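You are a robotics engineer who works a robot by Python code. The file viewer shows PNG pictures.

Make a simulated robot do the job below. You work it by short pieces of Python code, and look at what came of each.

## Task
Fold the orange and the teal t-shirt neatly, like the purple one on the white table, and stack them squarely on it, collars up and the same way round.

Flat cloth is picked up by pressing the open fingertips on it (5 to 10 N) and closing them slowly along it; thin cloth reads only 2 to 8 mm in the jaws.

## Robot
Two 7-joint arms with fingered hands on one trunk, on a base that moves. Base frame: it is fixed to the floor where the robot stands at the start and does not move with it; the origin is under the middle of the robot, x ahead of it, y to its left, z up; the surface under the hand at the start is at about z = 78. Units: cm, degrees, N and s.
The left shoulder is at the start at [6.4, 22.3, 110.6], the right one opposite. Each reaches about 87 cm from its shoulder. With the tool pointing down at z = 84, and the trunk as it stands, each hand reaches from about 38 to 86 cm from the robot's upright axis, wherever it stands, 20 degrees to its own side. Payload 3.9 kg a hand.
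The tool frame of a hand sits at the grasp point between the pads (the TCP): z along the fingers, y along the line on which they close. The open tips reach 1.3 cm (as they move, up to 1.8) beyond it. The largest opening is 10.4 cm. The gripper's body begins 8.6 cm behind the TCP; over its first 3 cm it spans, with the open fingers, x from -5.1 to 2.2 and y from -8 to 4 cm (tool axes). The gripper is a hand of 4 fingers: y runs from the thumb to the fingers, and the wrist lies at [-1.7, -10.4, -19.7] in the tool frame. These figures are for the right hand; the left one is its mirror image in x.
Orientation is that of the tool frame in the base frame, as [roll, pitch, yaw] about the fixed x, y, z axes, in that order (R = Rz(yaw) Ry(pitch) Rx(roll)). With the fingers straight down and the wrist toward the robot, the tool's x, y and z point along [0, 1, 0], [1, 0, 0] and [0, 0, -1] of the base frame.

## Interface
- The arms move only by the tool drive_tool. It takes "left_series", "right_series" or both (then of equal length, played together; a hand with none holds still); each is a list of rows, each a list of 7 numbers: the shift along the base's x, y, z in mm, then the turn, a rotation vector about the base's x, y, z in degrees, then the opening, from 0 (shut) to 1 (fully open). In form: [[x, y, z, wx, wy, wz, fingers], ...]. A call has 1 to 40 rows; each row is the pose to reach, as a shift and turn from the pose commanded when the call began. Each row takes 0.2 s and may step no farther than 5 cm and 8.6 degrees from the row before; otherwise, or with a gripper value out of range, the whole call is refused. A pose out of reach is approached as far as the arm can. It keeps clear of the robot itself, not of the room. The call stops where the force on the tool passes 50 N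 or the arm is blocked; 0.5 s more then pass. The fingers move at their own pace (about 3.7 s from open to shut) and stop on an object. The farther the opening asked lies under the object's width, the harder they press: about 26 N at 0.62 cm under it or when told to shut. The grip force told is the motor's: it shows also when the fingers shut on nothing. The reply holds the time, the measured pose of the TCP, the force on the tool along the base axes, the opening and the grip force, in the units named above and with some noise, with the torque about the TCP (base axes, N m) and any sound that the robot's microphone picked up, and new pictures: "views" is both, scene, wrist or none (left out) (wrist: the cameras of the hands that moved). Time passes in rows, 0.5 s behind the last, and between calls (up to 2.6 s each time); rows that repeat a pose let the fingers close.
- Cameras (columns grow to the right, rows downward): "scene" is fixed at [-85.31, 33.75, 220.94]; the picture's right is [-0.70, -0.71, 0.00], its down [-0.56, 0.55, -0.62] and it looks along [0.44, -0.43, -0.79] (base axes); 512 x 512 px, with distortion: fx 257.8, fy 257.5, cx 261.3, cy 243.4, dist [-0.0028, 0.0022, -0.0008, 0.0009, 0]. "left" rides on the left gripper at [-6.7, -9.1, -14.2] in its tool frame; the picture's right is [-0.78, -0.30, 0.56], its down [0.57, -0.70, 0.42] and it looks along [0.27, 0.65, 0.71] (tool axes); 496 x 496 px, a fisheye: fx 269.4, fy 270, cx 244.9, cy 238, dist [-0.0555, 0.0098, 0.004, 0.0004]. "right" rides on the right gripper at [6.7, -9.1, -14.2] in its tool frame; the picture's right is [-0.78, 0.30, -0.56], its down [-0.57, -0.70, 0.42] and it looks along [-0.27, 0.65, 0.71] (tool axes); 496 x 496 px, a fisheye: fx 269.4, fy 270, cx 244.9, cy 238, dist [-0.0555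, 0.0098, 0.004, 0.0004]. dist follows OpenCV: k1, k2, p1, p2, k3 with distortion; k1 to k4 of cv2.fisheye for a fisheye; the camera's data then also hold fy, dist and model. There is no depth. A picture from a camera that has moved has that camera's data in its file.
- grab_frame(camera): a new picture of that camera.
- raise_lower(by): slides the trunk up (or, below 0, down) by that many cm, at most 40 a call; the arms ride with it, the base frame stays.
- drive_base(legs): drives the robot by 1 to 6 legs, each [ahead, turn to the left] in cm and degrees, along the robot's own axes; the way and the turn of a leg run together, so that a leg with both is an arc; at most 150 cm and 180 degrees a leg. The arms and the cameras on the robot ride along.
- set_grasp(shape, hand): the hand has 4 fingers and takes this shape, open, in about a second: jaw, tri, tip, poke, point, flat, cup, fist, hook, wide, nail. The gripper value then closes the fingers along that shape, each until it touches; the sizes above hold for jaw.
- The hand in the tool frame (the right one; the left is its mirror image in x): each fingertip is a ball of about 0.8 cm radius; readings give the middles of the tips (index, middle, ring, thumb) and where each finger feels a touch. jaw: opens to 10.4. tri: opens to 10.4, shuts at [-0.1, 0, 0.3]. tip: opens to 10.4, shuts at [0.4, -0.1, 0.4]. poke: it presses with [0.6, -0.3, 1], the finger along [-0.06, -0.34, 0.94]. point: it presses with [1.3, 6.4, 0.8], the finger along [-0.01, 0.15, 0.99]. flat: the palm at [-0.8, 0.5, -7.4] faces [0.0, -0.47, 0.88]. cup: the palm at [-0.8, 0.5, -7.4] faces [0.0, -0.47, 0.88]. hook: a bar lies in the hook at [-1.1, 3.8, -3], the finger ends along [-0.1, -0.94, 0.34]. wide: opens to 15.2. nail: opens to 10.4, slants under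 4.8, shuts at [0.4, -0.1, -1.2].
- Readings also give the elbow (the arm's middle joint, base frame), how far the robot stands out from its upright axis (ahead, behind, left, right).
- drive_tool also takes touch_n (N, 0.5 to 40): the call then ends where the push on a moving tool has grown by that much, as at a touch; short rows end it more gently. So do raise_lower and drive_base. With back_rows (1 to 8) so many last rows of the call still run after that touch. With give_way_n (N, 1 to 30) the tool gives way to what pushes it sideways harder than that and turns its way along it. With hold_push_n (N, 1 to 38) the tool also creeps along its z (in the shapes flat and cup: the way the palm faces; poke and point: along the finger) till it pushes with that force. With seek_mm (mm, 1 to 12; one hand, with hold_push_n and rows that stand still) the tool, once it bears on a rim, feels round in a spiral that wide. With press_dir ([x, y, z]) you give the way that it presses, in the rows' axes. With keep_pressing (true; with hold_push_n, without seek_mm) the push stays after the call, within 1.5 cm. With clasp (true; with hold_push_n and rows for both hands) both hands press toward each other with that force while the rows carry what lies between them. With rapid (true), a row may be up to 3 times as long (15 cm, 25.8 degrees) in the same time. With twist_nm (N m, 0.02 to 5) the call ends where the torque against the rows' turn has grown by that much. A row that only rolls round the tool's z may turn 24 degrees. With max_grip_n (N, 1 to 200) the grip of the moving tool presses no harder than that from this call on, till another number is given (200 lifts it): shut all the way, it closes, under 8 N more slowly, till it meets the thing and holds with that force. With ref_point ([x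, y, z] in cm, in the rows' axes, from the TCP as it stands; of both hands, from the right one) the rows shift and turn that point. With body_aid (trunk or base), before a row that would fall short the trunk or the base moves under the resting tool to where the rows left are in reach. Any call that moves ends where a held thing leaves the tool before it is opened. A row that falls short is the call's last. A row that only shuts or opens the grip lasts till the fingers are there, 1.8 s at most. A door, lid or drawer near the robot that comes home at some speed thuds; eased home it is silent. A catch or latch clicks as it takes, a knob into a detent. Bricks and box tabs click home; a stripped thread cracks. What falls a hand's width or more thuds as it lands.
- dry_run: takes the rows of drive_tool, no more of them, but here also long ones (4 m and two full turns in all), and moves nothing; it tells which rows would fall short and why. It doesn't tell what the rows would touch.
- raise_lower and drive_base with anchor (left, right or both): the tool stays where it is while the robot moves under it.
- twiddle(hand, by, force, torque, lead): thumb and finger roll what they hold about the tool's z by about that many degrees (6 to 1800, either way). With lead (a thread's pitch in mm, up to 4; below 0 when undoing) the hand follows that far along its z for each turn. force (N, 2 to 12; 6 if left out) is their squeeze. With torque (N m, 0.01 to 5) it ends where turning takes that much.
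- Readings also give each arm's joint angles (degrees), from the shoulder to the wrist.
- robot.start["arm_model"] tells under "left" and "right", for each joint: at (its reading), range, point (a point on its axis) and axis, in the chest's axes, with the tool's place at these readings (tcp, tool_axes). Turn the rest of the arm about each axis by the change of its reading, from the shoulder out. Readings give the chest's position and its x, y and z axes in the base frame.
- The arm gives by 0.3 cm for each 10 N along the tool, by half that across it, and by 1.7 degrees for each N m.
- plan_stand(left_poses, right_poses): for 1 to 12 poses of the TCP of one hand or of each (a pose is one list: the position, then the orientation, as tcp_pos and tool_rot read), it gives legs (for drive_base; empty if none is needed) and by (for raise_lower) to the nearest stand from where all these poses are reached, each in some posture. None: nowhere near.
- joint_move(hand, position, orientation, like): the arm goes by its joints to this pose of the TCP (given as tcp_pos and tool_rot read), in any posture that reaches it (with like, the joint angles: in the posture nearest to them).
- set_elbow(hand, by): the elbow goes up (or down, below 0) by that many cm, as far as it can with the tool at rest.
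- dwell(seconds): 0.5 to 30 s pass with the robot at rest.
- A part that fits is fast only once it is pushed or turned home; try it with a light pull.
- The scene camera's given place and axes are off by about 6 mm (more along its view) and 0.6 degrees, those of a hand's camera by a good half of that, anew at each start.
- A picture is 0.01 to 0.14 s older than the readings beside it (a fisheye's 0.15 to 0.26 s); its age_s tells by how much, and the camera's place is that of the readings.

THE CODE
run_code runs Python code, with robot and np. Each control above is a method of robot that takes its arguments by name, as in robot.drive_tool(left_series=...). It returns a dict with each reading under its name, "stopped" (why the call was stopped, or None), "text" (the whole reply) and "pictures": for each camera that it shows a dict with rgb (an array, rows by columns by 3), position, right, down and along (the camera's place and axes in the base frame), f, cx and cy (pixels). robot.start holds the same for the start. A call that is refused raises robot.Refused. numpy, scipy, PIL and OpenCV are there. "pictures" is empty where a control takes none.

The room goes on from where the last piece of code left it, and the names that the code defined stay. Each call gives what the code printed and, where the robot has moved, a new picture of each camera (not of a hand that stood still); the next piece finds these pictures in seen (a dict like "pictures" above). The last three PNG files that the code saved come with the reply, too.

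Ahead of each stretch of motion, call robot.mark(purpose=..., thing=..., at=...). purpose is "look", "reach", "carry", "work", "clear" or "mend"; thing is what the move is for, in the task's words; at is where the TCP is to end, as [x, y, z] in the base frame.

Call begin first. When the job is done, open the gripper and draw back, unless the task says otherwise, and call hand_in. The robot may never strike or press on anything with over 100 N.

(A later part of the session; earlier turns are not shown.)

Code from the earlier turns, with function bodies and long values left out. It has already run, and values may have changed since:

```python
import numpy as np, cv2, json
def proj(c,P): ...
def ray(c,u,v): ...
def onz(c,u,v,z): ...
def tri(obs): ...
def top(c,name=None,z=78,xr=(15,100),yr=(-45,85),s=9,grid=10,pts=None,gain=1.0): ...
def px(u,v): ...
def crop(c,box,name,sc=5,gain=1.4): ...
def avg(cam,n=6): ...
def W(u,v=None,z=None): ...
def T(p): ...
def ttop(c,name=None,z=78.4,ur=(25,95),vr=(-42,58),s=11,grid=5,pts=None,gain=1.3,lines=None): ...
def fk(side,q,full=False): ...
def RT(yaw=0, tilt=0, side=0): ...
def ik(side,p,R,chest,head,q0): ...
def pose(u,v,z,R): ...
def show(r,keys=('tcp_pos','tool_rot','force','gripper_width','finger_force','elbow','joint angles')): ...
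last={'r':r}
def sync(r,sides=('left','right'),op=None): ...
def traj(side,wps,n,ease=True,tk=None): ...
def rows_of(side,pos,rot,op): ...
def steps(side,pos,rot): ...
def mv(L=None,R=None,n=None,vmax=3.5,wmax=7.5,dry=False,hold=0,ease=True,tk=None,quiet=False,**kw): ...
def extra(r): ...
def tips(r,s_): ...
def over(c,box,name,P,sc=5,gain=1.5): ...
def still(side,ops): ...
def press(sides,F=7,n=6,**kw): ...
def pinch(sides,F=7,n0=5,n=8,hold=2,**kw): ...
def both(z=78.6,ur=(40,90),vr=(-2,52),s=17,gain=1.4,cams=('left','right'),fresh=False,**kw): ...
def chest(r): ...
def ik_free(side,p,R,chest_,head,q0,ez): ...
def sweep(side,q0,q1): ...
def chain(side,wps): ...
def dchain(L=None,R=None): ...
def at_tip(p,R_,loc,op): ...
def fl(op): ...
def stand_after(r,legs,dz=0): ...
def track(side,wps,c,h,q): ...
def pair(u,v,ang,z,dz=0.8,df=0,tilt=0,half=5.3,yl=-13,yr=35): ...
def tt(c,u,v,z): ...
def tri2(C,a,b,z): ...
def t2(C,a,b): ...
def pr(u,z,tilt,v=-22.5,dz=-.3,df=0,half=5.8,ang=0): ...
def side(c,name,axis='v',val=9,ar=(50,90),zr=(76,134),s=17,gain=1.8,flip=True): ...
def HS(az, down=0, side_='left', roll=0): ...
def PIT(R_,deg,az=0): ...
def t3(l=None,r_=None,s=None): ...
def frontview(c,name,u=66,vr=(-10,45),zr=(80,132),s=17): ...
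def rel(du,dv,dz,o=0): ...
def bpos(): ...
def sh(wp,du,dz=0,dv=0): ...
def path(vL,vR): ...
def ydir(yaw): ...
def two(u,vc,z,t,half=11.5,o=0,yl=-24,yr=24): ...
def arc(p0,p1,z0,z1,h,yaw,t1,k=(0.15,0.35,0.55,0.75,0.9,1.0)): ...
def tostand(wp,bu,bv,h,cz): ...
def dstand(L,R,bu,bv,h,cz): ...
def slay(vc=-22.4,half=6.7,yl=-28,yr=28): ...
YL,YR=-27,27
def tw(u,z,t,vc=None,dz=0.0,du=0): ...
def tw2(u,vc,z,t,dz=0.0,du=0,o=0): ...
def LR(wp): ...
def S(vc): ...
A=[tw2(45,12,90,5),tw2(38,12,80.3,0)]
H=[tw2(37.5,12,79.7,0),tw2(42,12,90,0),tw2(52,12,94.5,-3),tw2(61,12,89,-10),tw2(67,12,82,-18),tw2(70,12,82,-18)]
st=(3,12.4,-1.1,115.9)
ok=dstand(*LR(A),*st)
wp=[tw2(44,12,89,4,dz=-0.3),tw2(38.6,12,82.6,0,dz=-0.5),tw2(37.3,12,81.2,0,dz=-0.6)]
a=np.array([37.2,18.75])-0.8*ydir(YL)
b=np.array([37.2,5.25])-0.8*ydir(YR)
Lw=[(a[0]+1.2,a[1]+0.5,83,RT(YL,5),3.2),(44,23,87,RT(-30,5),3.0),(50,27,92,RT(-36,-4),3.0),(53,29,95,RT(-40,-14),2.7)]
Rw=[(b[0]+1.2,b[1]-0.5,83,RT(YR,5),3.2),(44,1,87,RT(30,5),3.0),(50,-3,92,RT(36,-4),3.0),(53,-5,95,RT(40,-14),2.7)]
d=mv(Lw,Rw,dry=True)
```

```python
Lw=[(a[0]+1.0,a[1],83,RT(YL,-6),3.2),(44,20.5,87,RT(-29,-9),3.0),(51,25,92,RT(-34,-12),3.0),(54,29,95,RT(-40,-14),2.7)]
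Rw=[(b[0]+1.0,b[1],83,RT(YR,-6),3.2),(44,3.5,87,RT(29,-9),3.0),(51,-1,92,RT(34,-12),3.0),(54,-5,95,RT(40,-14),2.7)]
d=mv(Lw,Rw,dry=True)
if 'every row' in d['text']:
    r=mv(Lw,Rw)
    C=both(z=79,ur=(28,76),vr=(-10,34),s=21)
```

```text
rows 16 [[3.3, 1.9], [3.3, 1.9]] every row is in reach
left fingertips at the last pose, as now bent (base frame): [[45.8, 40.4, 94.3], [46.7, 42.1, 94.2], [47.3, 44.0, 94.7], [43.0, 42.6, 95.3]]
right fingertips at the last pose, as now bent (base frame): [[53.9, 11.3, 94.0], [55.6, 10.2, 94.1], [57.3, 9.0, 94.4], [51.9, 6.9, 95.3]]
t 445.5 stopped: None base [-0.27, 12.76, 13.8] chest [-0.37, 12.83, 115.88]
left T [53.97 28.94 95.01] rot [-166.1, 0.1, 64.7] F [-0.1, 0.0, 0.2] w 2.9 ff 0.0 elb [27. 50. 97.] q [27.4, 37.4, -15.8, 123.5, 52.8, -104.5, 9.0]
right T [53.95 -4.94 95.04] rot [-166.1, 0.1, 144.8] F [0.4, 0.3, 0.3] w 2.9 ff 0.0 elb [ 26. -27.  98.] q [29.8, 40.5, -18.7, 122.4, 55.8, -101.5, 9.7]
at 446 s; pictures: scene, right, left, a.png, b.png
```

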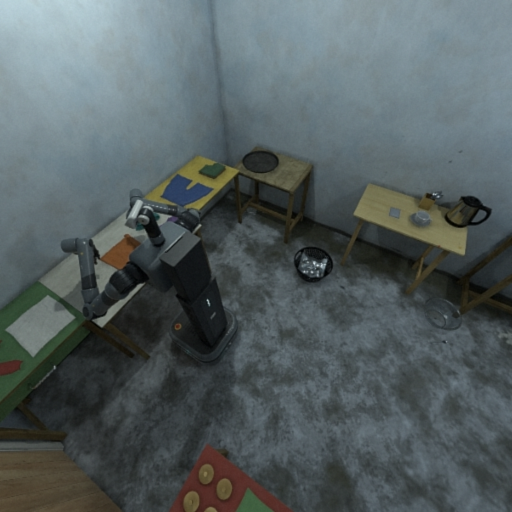

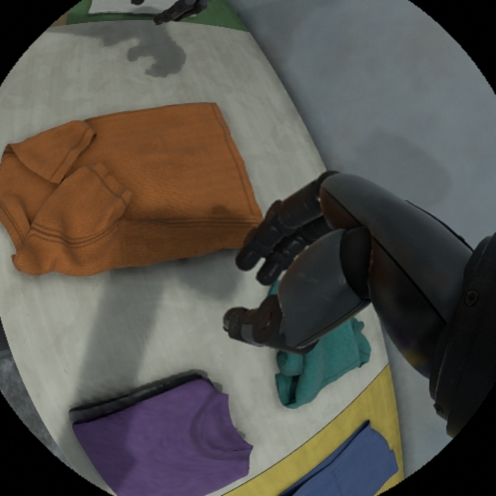

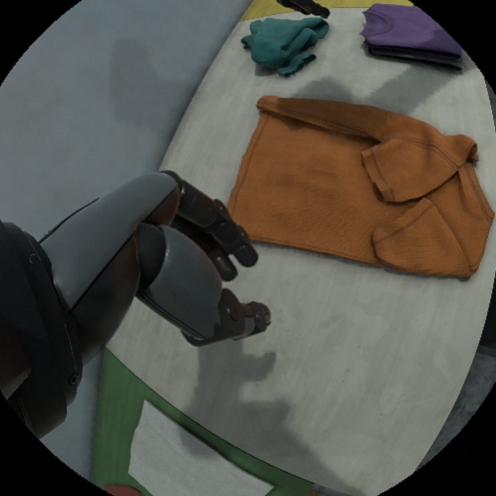

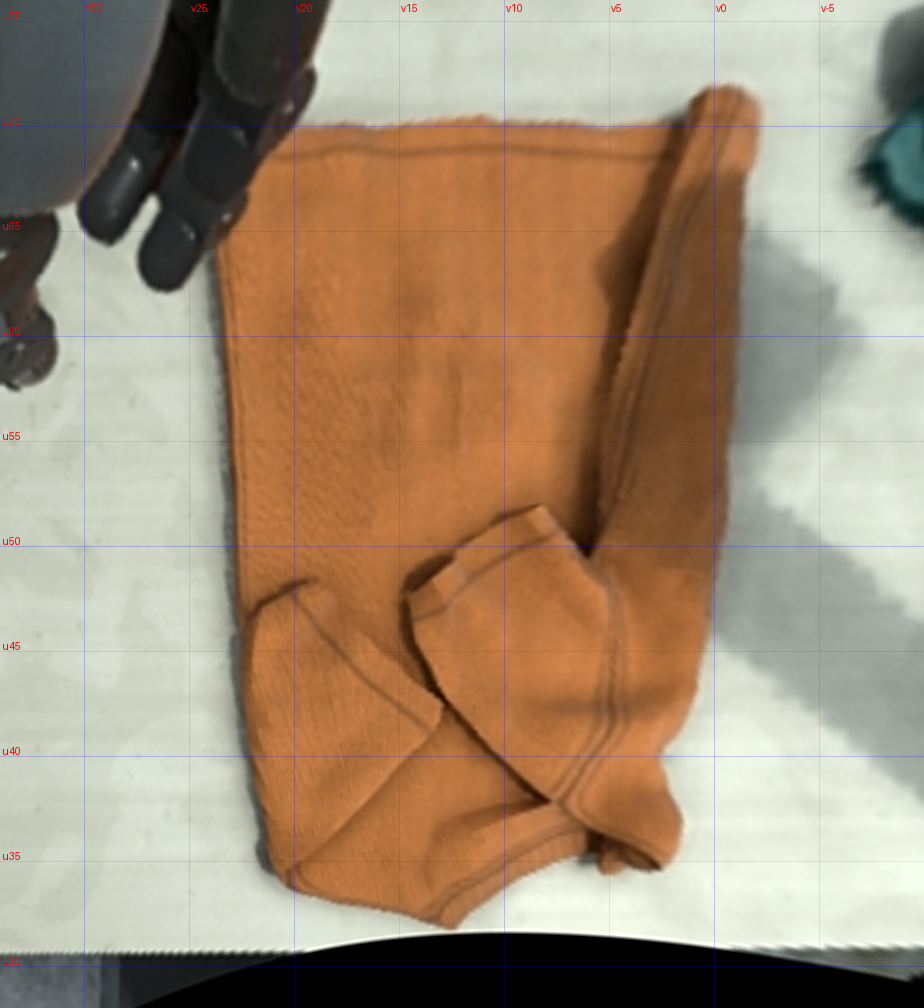

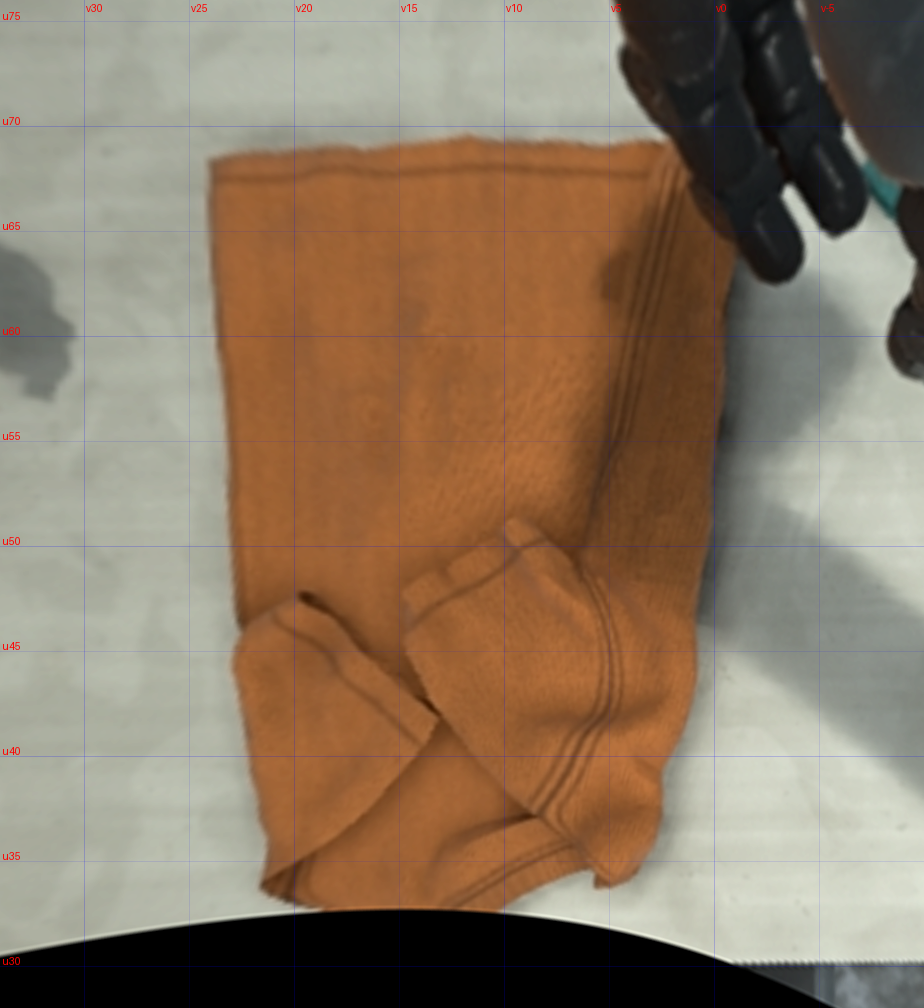

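```python
C={k:avg(k,8) for k in ('left','right')}
crop(C['left'],(346,120,496,290),'a.png',sc=6,gain=1.9);crop(C['right'],(0,110,150,285),'b.png',sc=5.8,gain=1.9)
for nm,a_,b_ in (('Lcuff tip',(428,199),(58,183)),('Lcuff low',(373,236),(96,135)),('Rcuff top',(382,198),(101,164)),('Rcuff low',(362,153),(131,192)),('Rsh',(477,157),(13,257))):
    print(nm,t2(C,a_,b_))
```

```text
Lcuff tip (array([41.8, 13.1, 79.2]), np.float64(0.5))
Lcuff low (array([48. , 19.4, 79. ]), np.float64(1.3))
Rcuff top (array([48. , 14.4, 79.2]), np.float64(0.1))
Rcuff low (array([51.3,  9.2, 80.3]), np.float64(1.6))
Rsh (array([34.5,  5.2, 79.7]), np.float64(1.9))
at 446 s; pictures: a.png, b.png
```

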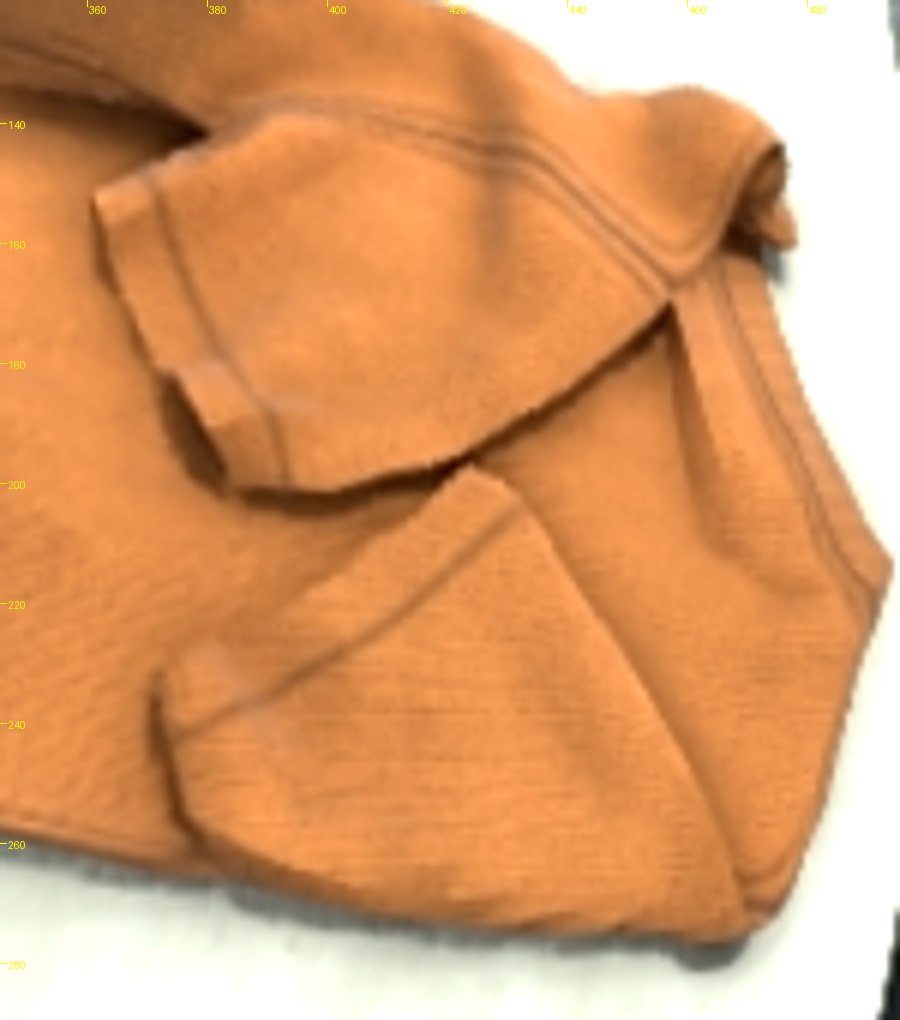

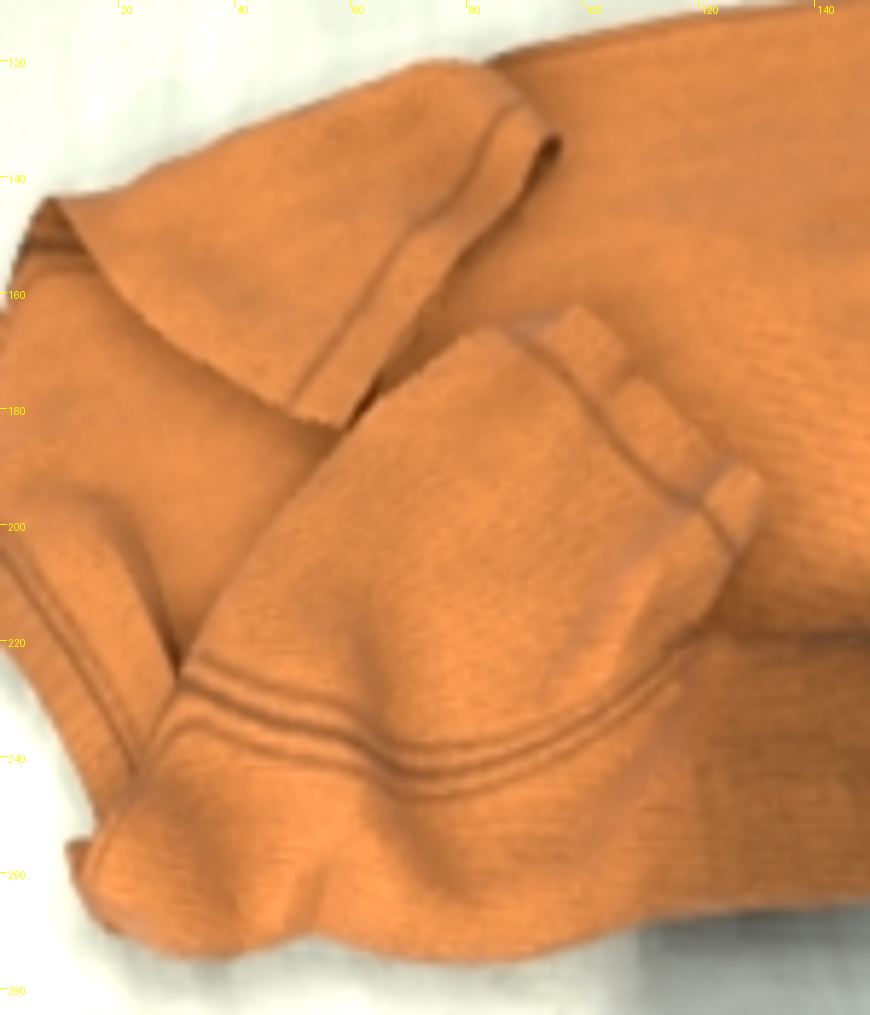

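```python
def arc2(p0,p1,z0,z1,h,y0,y1,t0,t1,k=(0.15,0.35,0.55,0.75,0.9,1.0)):
    out=[]
    for s in k:
        th=np.pi*s;f=(1-np.cos(th))/2
        p=np.array(p0)+(np.array(p1)-np.array(p0))*f
        out.append((p[0],p[1],z0+(z1-z0)*f+h*np.sin(th),RT(y0+(y1-y0)*f,t0+(t1-t0)*f),0))
    return out
Rw=[(41.1,15.6,84,RT(45,0),2.4),(41.1,15.6,79.5,RT(45,0),2.4)]+arc2((41.1,15.6),(40,4.6),79.5,82.5,6.5,45,33,0,0)
Lw=[(66.8,22.2,84,RT(-88,0),2.6),(66.8,22.2,79.6,RT(-88,0),2.6)]+arc2((66.8,22.2),(67,13.6),79.6,81.2,4,-88,-88,0,-18)
for st in ((3,12.4,-1,115.9),(0,12.4,-1,115.9),(-1.5,12.4,-1,115.9),(-1.5,12.4,-1,113),(-3,12.4,-1,113)):
    print(st,dstand(Lw,Rw,*st))
```

```text
(3, 12.4, -1, 115.9) ['every row is in reach']
(0, 12.4, -1, 115.9) ['every row is in reach']
(-1.5, 12.4, -1, 115.9) ['every row is in reach']
(-1.5, 12.4, -1, 113) ['every row is in reach']
(-3, 12.4, -1, 113) ['left hand would fall short: row 7, 8 (row 7: the arm is stretched; short by 1.5 cm and 2.0 degrees; the last pose is in reach with the trunk moved by ']
at 446 s; pictures: scene
```

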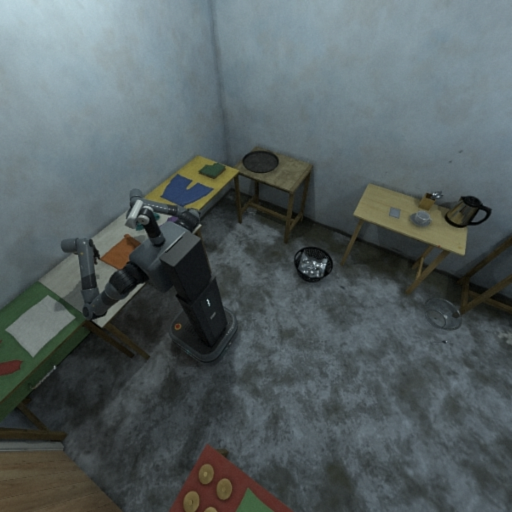

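```python
robot.mark(purpose="reach",thing="orange t-shirt left sleeve and hem corner",at=list(W(66.8,22.2,80)))
r=robot.drive_base(legs=[[-4,0]]);last['r']=r;sync(r);print(bpos())
L0=[(61,25,90,RT(-68,-5),2.6),Lw[0]];R0=[(45,7,89,RT(43,-5),2.4),Rw[0]]
d=mv(L0,R0,dry=True)
if 'every row' in d['text']:
    r=mv(L0,R0)
    TP=[T(p) for s_ in ('left','right') for p in tips(r,s_)]
    C=both(z=79,ur=(28,76),vr=(-6,34),s=21,pts=TP)
```

```text
(array([-1.1, 12.4]), np.float64(-1.2), 115.89)
rows 10 [[3.0, 7.4], [3.3, 2.3]] every row is in reach
left fingertips at the last pose, as now bent (base frame): [[58.8, 36.3, 83.5], [60.7, 36.9, 83.5], [62.6, 37.5, 83.9], [58.4, 40.9, 83.6]]
right fingertips at the last pose, as now bent (base frame): [[36.2, 28.0, 83.5], [37.9, 27.0, 83.5], [39.7, 26.0, 83.9], [34.8, 23.8, 83.6]]
t 449.2 stopped: None base [-4.27, 11.67, 13.7] chest [-4.22, 11.88, 115.95]
left T [66.99 22.12 83.89] rot [-180.0, -0.1, 16.6] F [-0.1, -0.1, 0.3] w 2.78 ff 0.0 elb [ 34.  39. 104.] q [56.4, 22.7, -27.1, 53.6, 76.1, -82.5, -65.2]
right T [41.26 15.6  83.86] rot [-179.9, -0.3, 149.7] F [0.3, 0.2, 0.3] w 2.38 ff 0.0 elb [ 17. -20.  91.] q [18.9, 26.8, -52.3, 127.5, 19.0, -78.7, 23.9]
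at 449 s; pictures: scene, right, left, a.png, b.png
```

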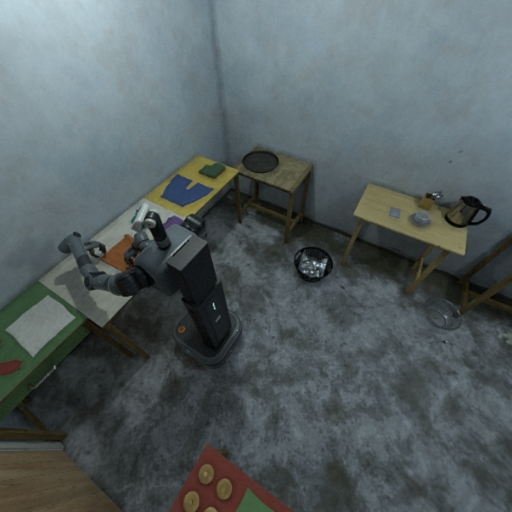

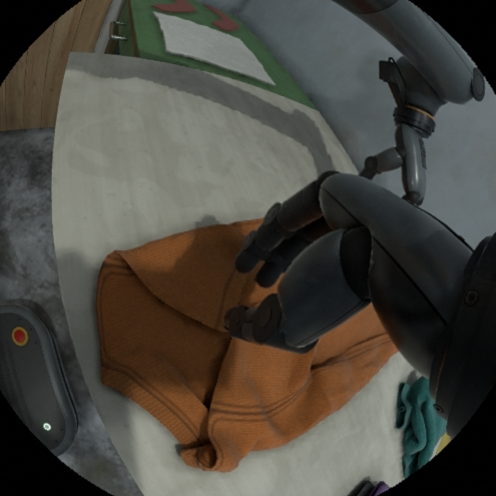

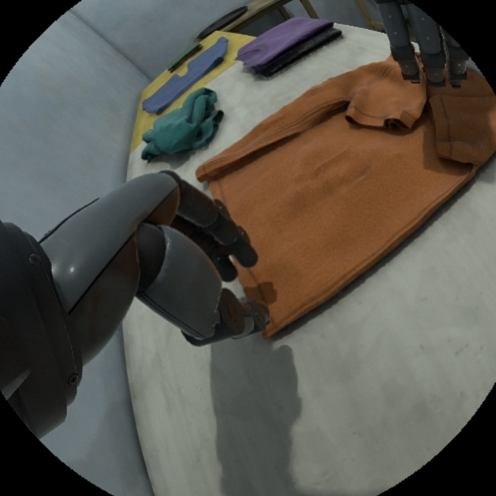

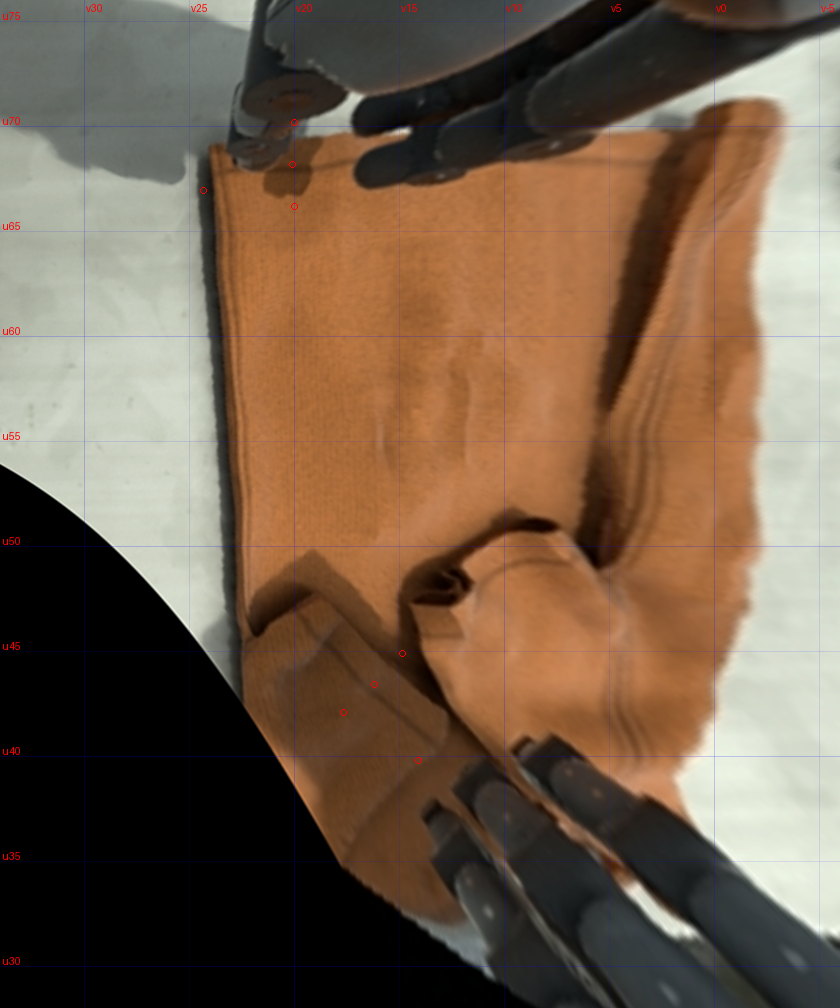

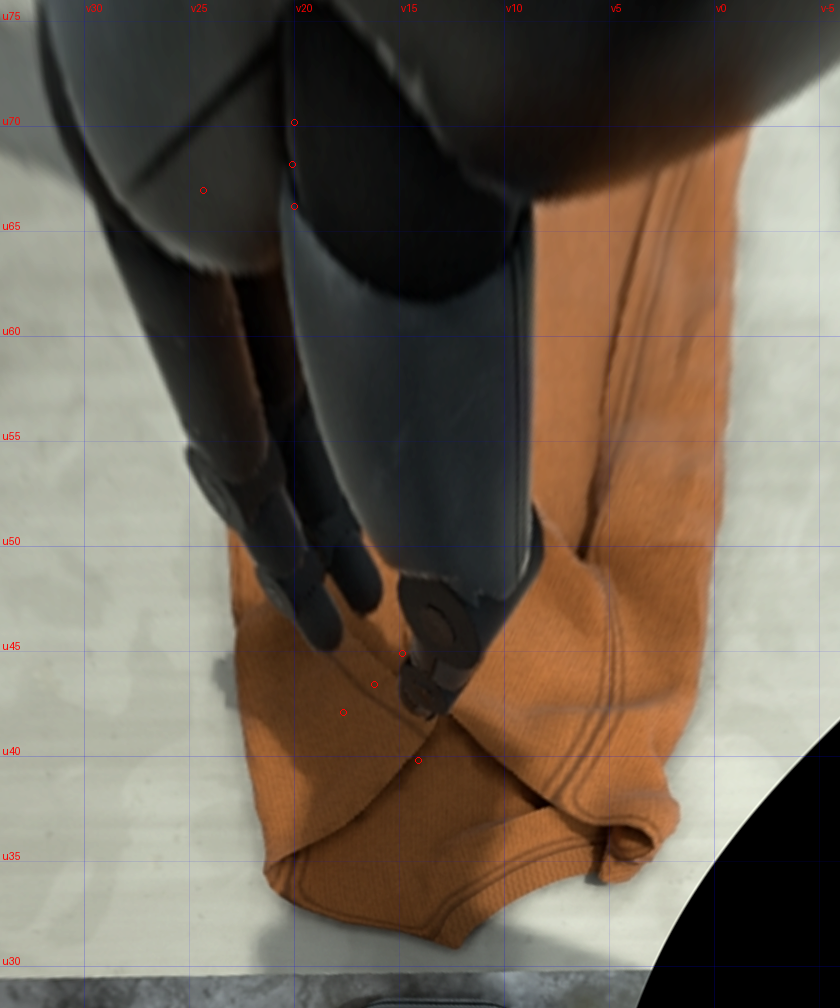

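```python
r=mv([(66.9,22.1,80.2,RT(-88,0),2.6)],[(40.2,15.4,80.0,RT(45,0),2.4)],n=4,quiet=True)
r=pinch(['left','right'],F=6,n=7);show(r)
l=T(r['left_tcp_pos']);q=T(r['right_tcp_pos'])
robot.mark(purpose="work",thing="orange t-shirt left side",at=list(W(39.5,4.5,82.5)))
r=mv([(l[0],l[1]-1.2,l[2]+2.4,RT(-88,-3),0)],[(q[0],q[1],q[2]+3.8,RT(44,0),0)],n=4)
C={k:avg(k,3) for k in ('left','right')}
crop(C['right'],(80,200,330,480),'a.png',sc=3.5,gain=2.2);crop(C['left'],(330,10,496,200),'b.png',sc=5,gain=2.0)
```

```text
t 454.3 stopped: None base [-4.27, 11.67, 13.7] chest [-4.33, 11.86, 115.92]
left T [67.07 21.98 79.78] rot [179.8, -0.2, 16.7] F [-0.9, -0.5, 5.3] w 0.46 ff 26.1 elb [ 34.  38. 104.] q [57.1, 19.5, -28.0, 44.9, 75.8, -78.5, -71.1]
right T [40.37 15.5  79.22] rot [179.7, -0.2, 149.8] F [1.7, 1.2, 6.1] w 0.32 ff 25.9 elb [ 15. -21.  91.] q [14.6, 28.0, -55.5, 123.8, 14.4, -71.2, 23.3]
t 455.6 stopped: None base [-4.27, 11.67, 13.7] chest [-4.23, 11.91, 115.93]
left T [67.09 20.9  81.84] rot [-177.0, 0.3, 17.2] F [-0.4, 0.0, -0.3] w 0.41 ff 26.1 elb [ 34.  38. 104.] q [57.8, 19.6, -29.4, 49.3, 73.2, -80.4, -64.8]
right T [40.33 15.44 82.67] rot [-179.4, 0.1, 148.8] F [0.4, 0.1, -0.2] w 0.29 ff 26.3 elb [ 16. -20.  91.] q [17.0, 27.0, -53.9, 127.7, 16.0, -78.3, 24.9]
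at 456 s; pictures: scene, right, left, a.png, b.png
```

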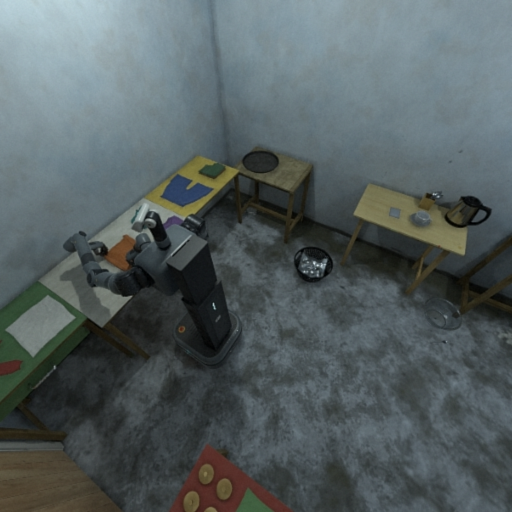

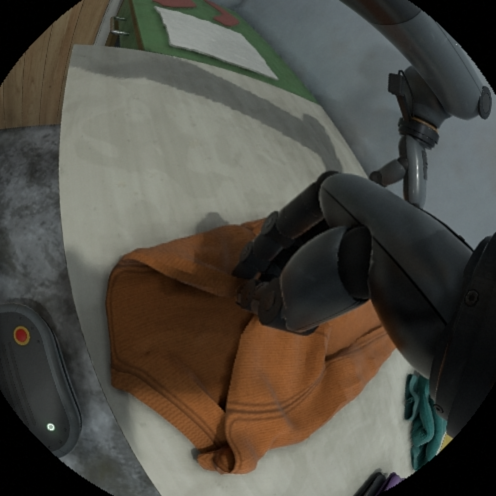

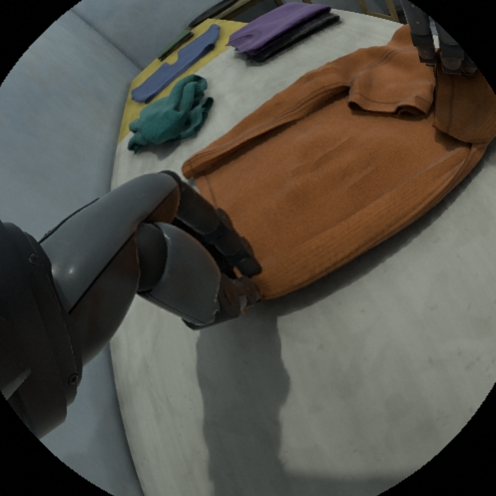

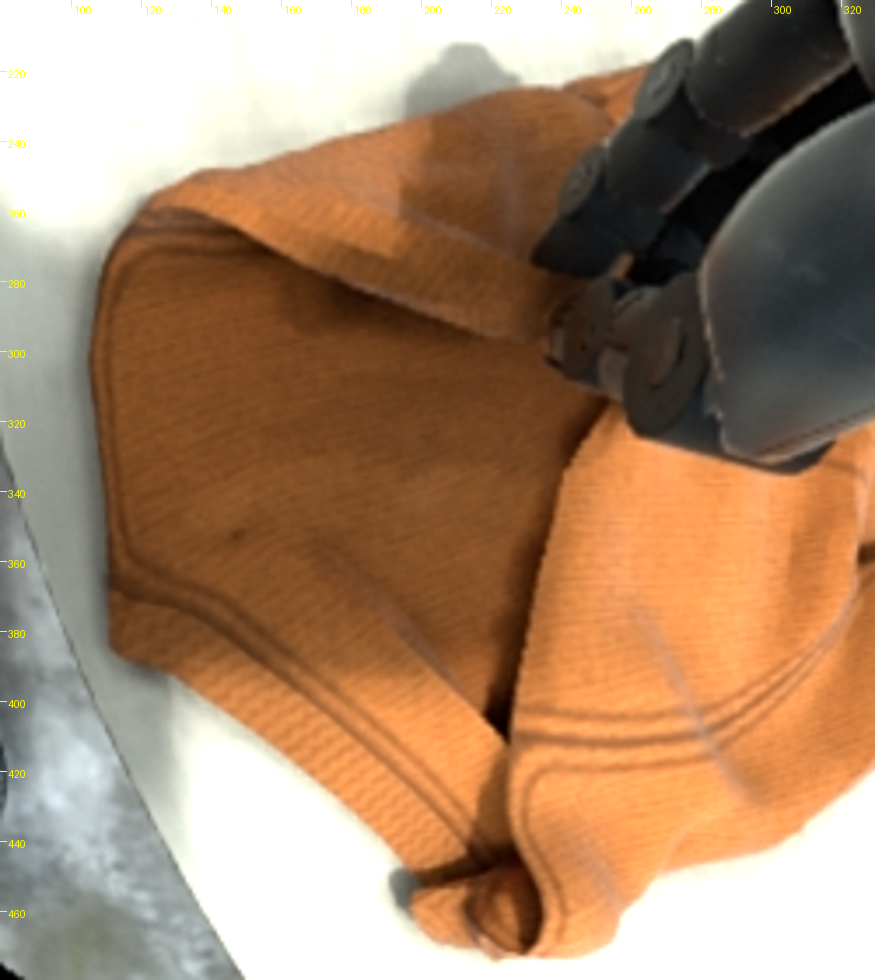

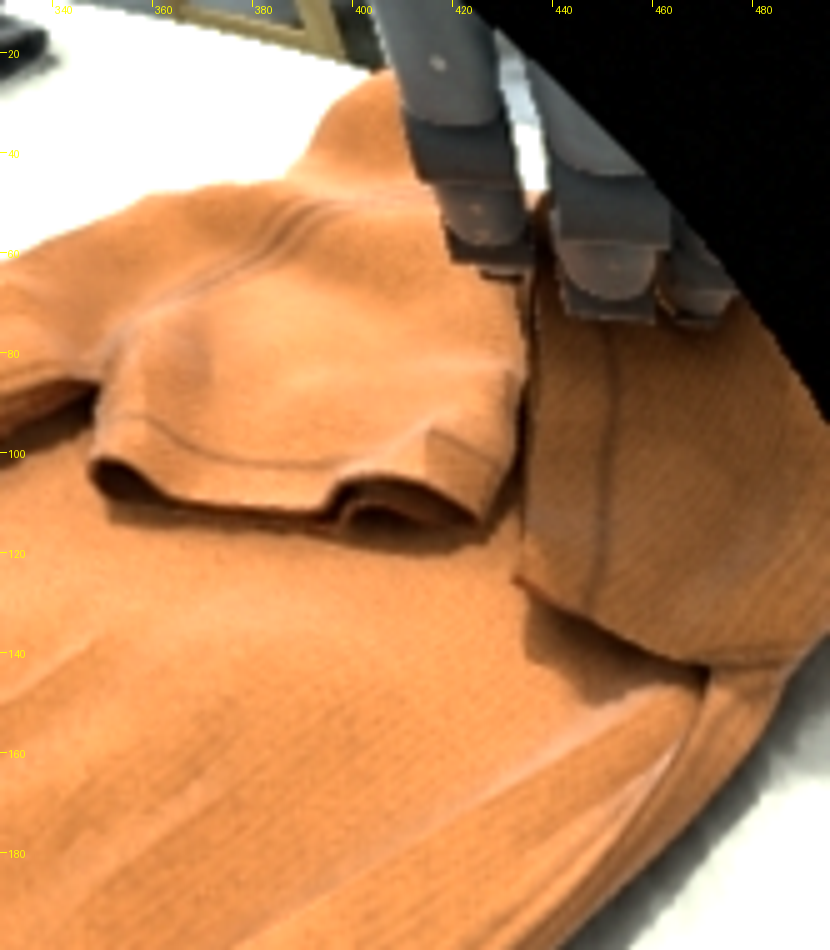

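```python
Lw=[(67.1,18.3,83.7,RT(-88,-8),0),(67.1,15.2,83.0,RT(-88,-14),0),(67.1,13.7,81.3,RT(-88,-18),0)]
Rw=[(40.2,13.3,87.2,RT(41,0),0),(39.6,8,86.6,RT(36,0),0),(39.2,4.8,83.2,RT(33,0),0)]
d=mv(Lw,Rw,dry=True,vmax=1.8)
if 'every row' in d['text']:
    r=mv(Lw,Rw,vmax=1.8)
    TP=[T(p) for s_ in ('left','right') for p in tips(r,s_)]
    C=both(z=79,ur=(28,76),vr=(-8,32),s=21,pts=TP)
```

```text
rows 14 [[1.0, 1.6], [1.7, 1.4]] every row is in reach
left fingertips at the last pose, as now bent (base frame): [[60.8, 29.5, 80.3], [62.6, 30.2, 80.4], [64.3, 31.0, 80.8], [61.1, 31.1, 81.0]]
right fingertips at the last pose, as now bent (base frame): [[36.7, 15.8, 82.5], [38.1, 14.5, 82.5], [39.2, 12.9, 82.8], [36.5, 14.4, 82.8]]
t 459.1 stopped: None base [-4.27, 11.67, 13.7] chest [-4.2, 11.92, 115.82]
left T [67.15 13.88 80.89] rot [-161.6, 0.1, 17.2] F [0.1, 0.2, 0.0] w 0.41 ff 26.5 elb [ 35.  27. 109.] q [73.8, 4.0, -43.6, 24.7, 69.4, -75.5, -60.4]
right T [39.19  4.72 82.85] rot [-179.4, 0.2, 137.9] F [0.3, 0.3, 0.1] w 0.29 ff 25.7 elb [  9. -26.  92.] q [2.2, 38.7, -42.2, 139.2, 15.1, -76.6, 25.7]
at 459 s; pictures: scene, right, left, a.png, b.png
```

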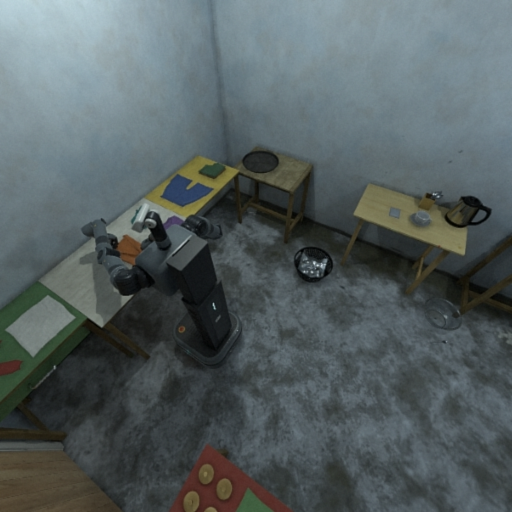

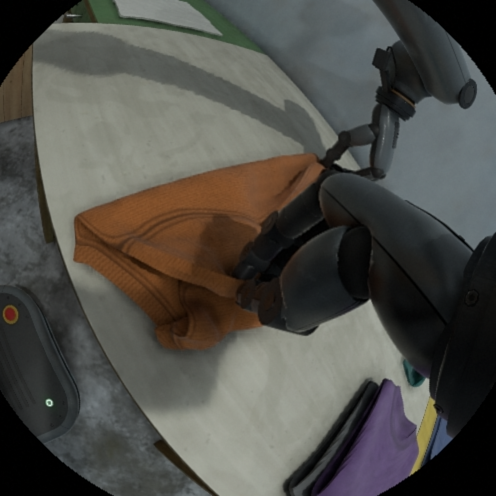

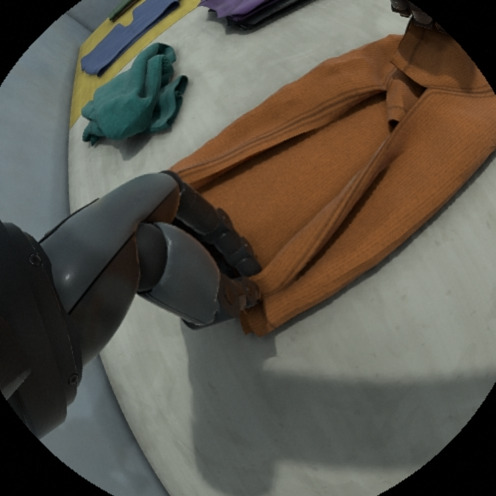

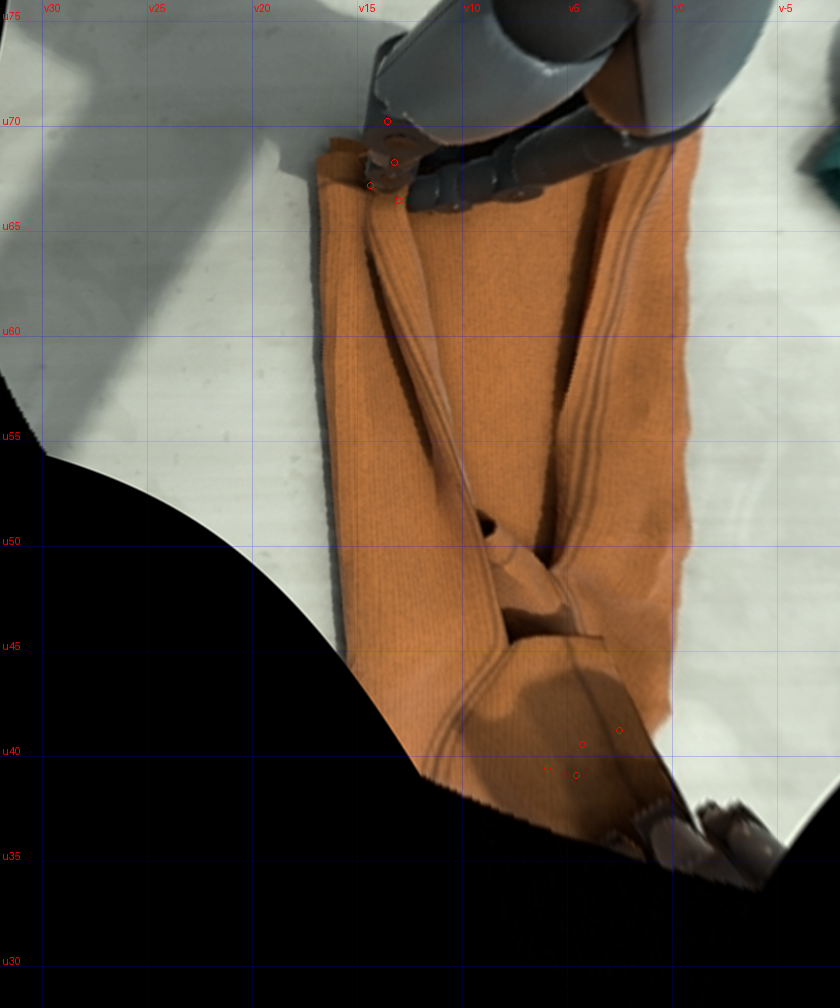

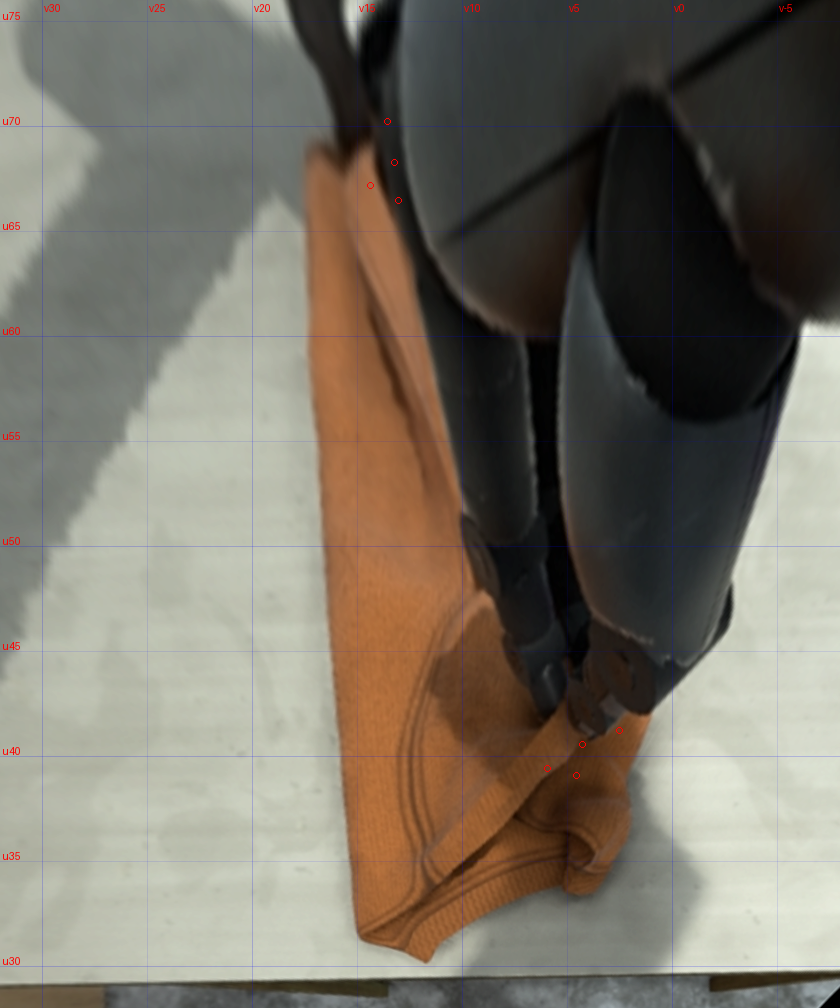

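```python
robot.mark(purpose="clear",thing="orange t-shirt",at=list(W(52,26,94)))
L1=[(67.1,13.9,80.9,RT(-88,-16),0),(67.1,13.0,81.0,RT(-88,-12),2.8)]
R1=[(39.3,5.9,81.5,RT(33,0),0),(39.0,5.7,81.5,RT(33,0),3.0)]
L2=[(67.2,9.7,81.3,RT(-88,-8),2.8),(66.5,9.5,85.5,RT(-85,-8),2.8),(58,20,92,RT(-55,-10),2.8),(50,25,94,RT(-35,-12),2.6)]
R2=[(39.1,5.7,83,RT(33,-2),3.0),(39.8,5.5,86.5,RT(33,-6),3.0),(50,-3,92,RT(40,-10),2.8),(56,-6,93,RT(48,-10),2.6)]
print(dchain(L1+L2,R1+R2))
r=mv(L1,R1,n=7,hold=3,quiet=True)
d=mv(L2,R2,dry=True)
if 'every row' in d['text']:
    r=mv(L2,R2)
    C=both(z=79,ur=(28,76),vr=(-8,32),s=21)
```

```text
['every row is in reach']
True
rows 28 [[3.3, 5.5], [3.2, 1.5]] left hand would fall short: row 7 (row 7: the arm is stretched; short by 0.5 cm and 1.0 degrees; another posture of the arm reaches the last pose; with body_aid the robot looks for a place from which the rows are in reach)
left fingertips at the last pose, as now bent (base frame): [[43.5, 35.6, 92.8], [44.2, 37.5, 92.8], [44.9, 39.3, 93.1], [39.7, 37.9, 93.8]]
right fingertips at the last pose, as now bent (base frame): [[55.9, 10.9, 91.8], [57.7, 9.9, 91.8], [59.5, 9.1, 92.2], [54.6, 6.3, 92.8]]
at 462 s; pictures: scene, right, left
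```

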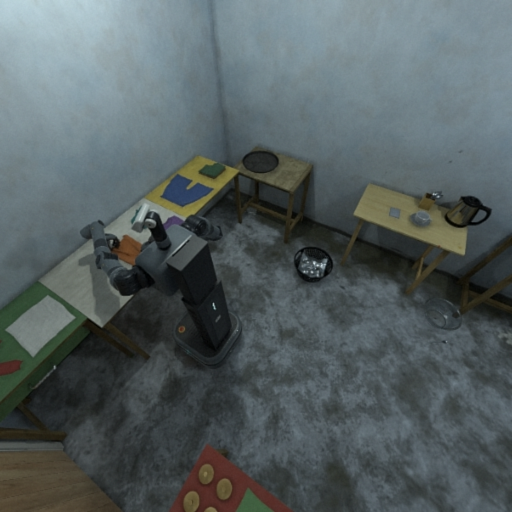

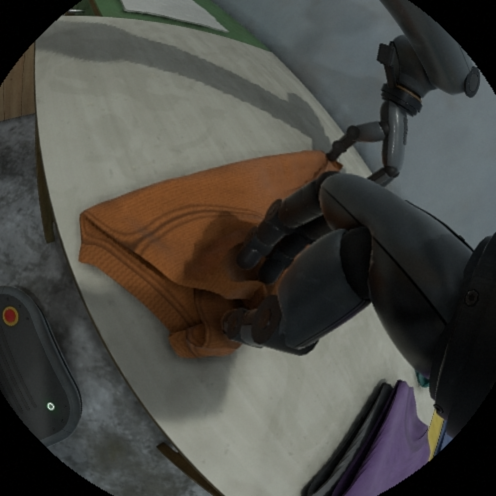

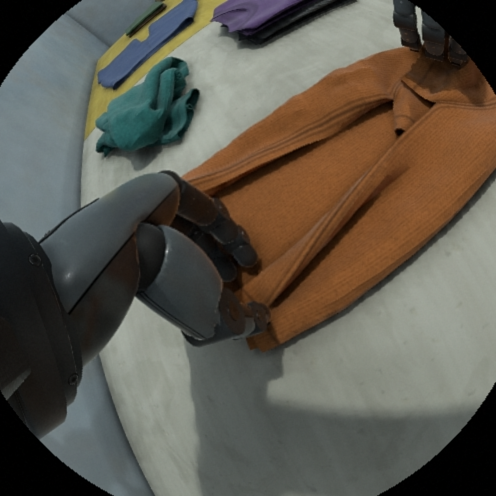

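```python
L2=[(67.0,9.7,81.2,RT(-84,-1),2.8),(66.0,9.5,85.5,RT(-80,-2),2.8),(58,20,92,RT(-55,-8),2.8),(50,25,94,RT(-35,-12),2.6)]
d=mv(L2,R2,dry=True)
if 'every row' in d['text']:
    r=mv(L2,R2)
    C=both(z=79,ur=(28,76),vr=(-8,32),s=21)
```

```text
rows 27 [[3.4, 4.8], [3.4, 1.5]] every row is in reach
left fingertips at the last pose, as now bent (base frame): [[43.4, 35.6, 92.8], [44.1, 37.5, 92.8], [44.8, 39.3, 93.2], [39.9, 37.8, 93.8]]
right fingertips at the last pose, as now bent (base frame): [[55.9, 10.9, 91.8], [57.7, 9.9, 91.8], [59.5, 9.1, 92.2], [54.6, 6.3, 92.8]]
t 468.2 stopped: None base [-4.27, 11.67, 13.7] chest [-4.22, 11.88, 115.97]
left T [50.02 25.12 93.65] rot [-167.8, 0.3, 70.0] F [0.0, -0.1, 0.3] w 2.67 ff 0.1 elb [23. 50. 97.] q [28.8, 38.4, -23.8, 124.4, 48.8, -99.1, 19.4]
right T [56.02 -6.1  92.63] rot [-169.4, 0.1, 152.8] F [0.1, 0.2, 0.4] w 2.67 ff 0.2 elb [ 24. -26.  99.] q [33.7, 39.3, -19.7, 108.1, 58.2, -92.8, -6.2]
at 468 s; pictures: scene, right, left, a.png, b.png
```

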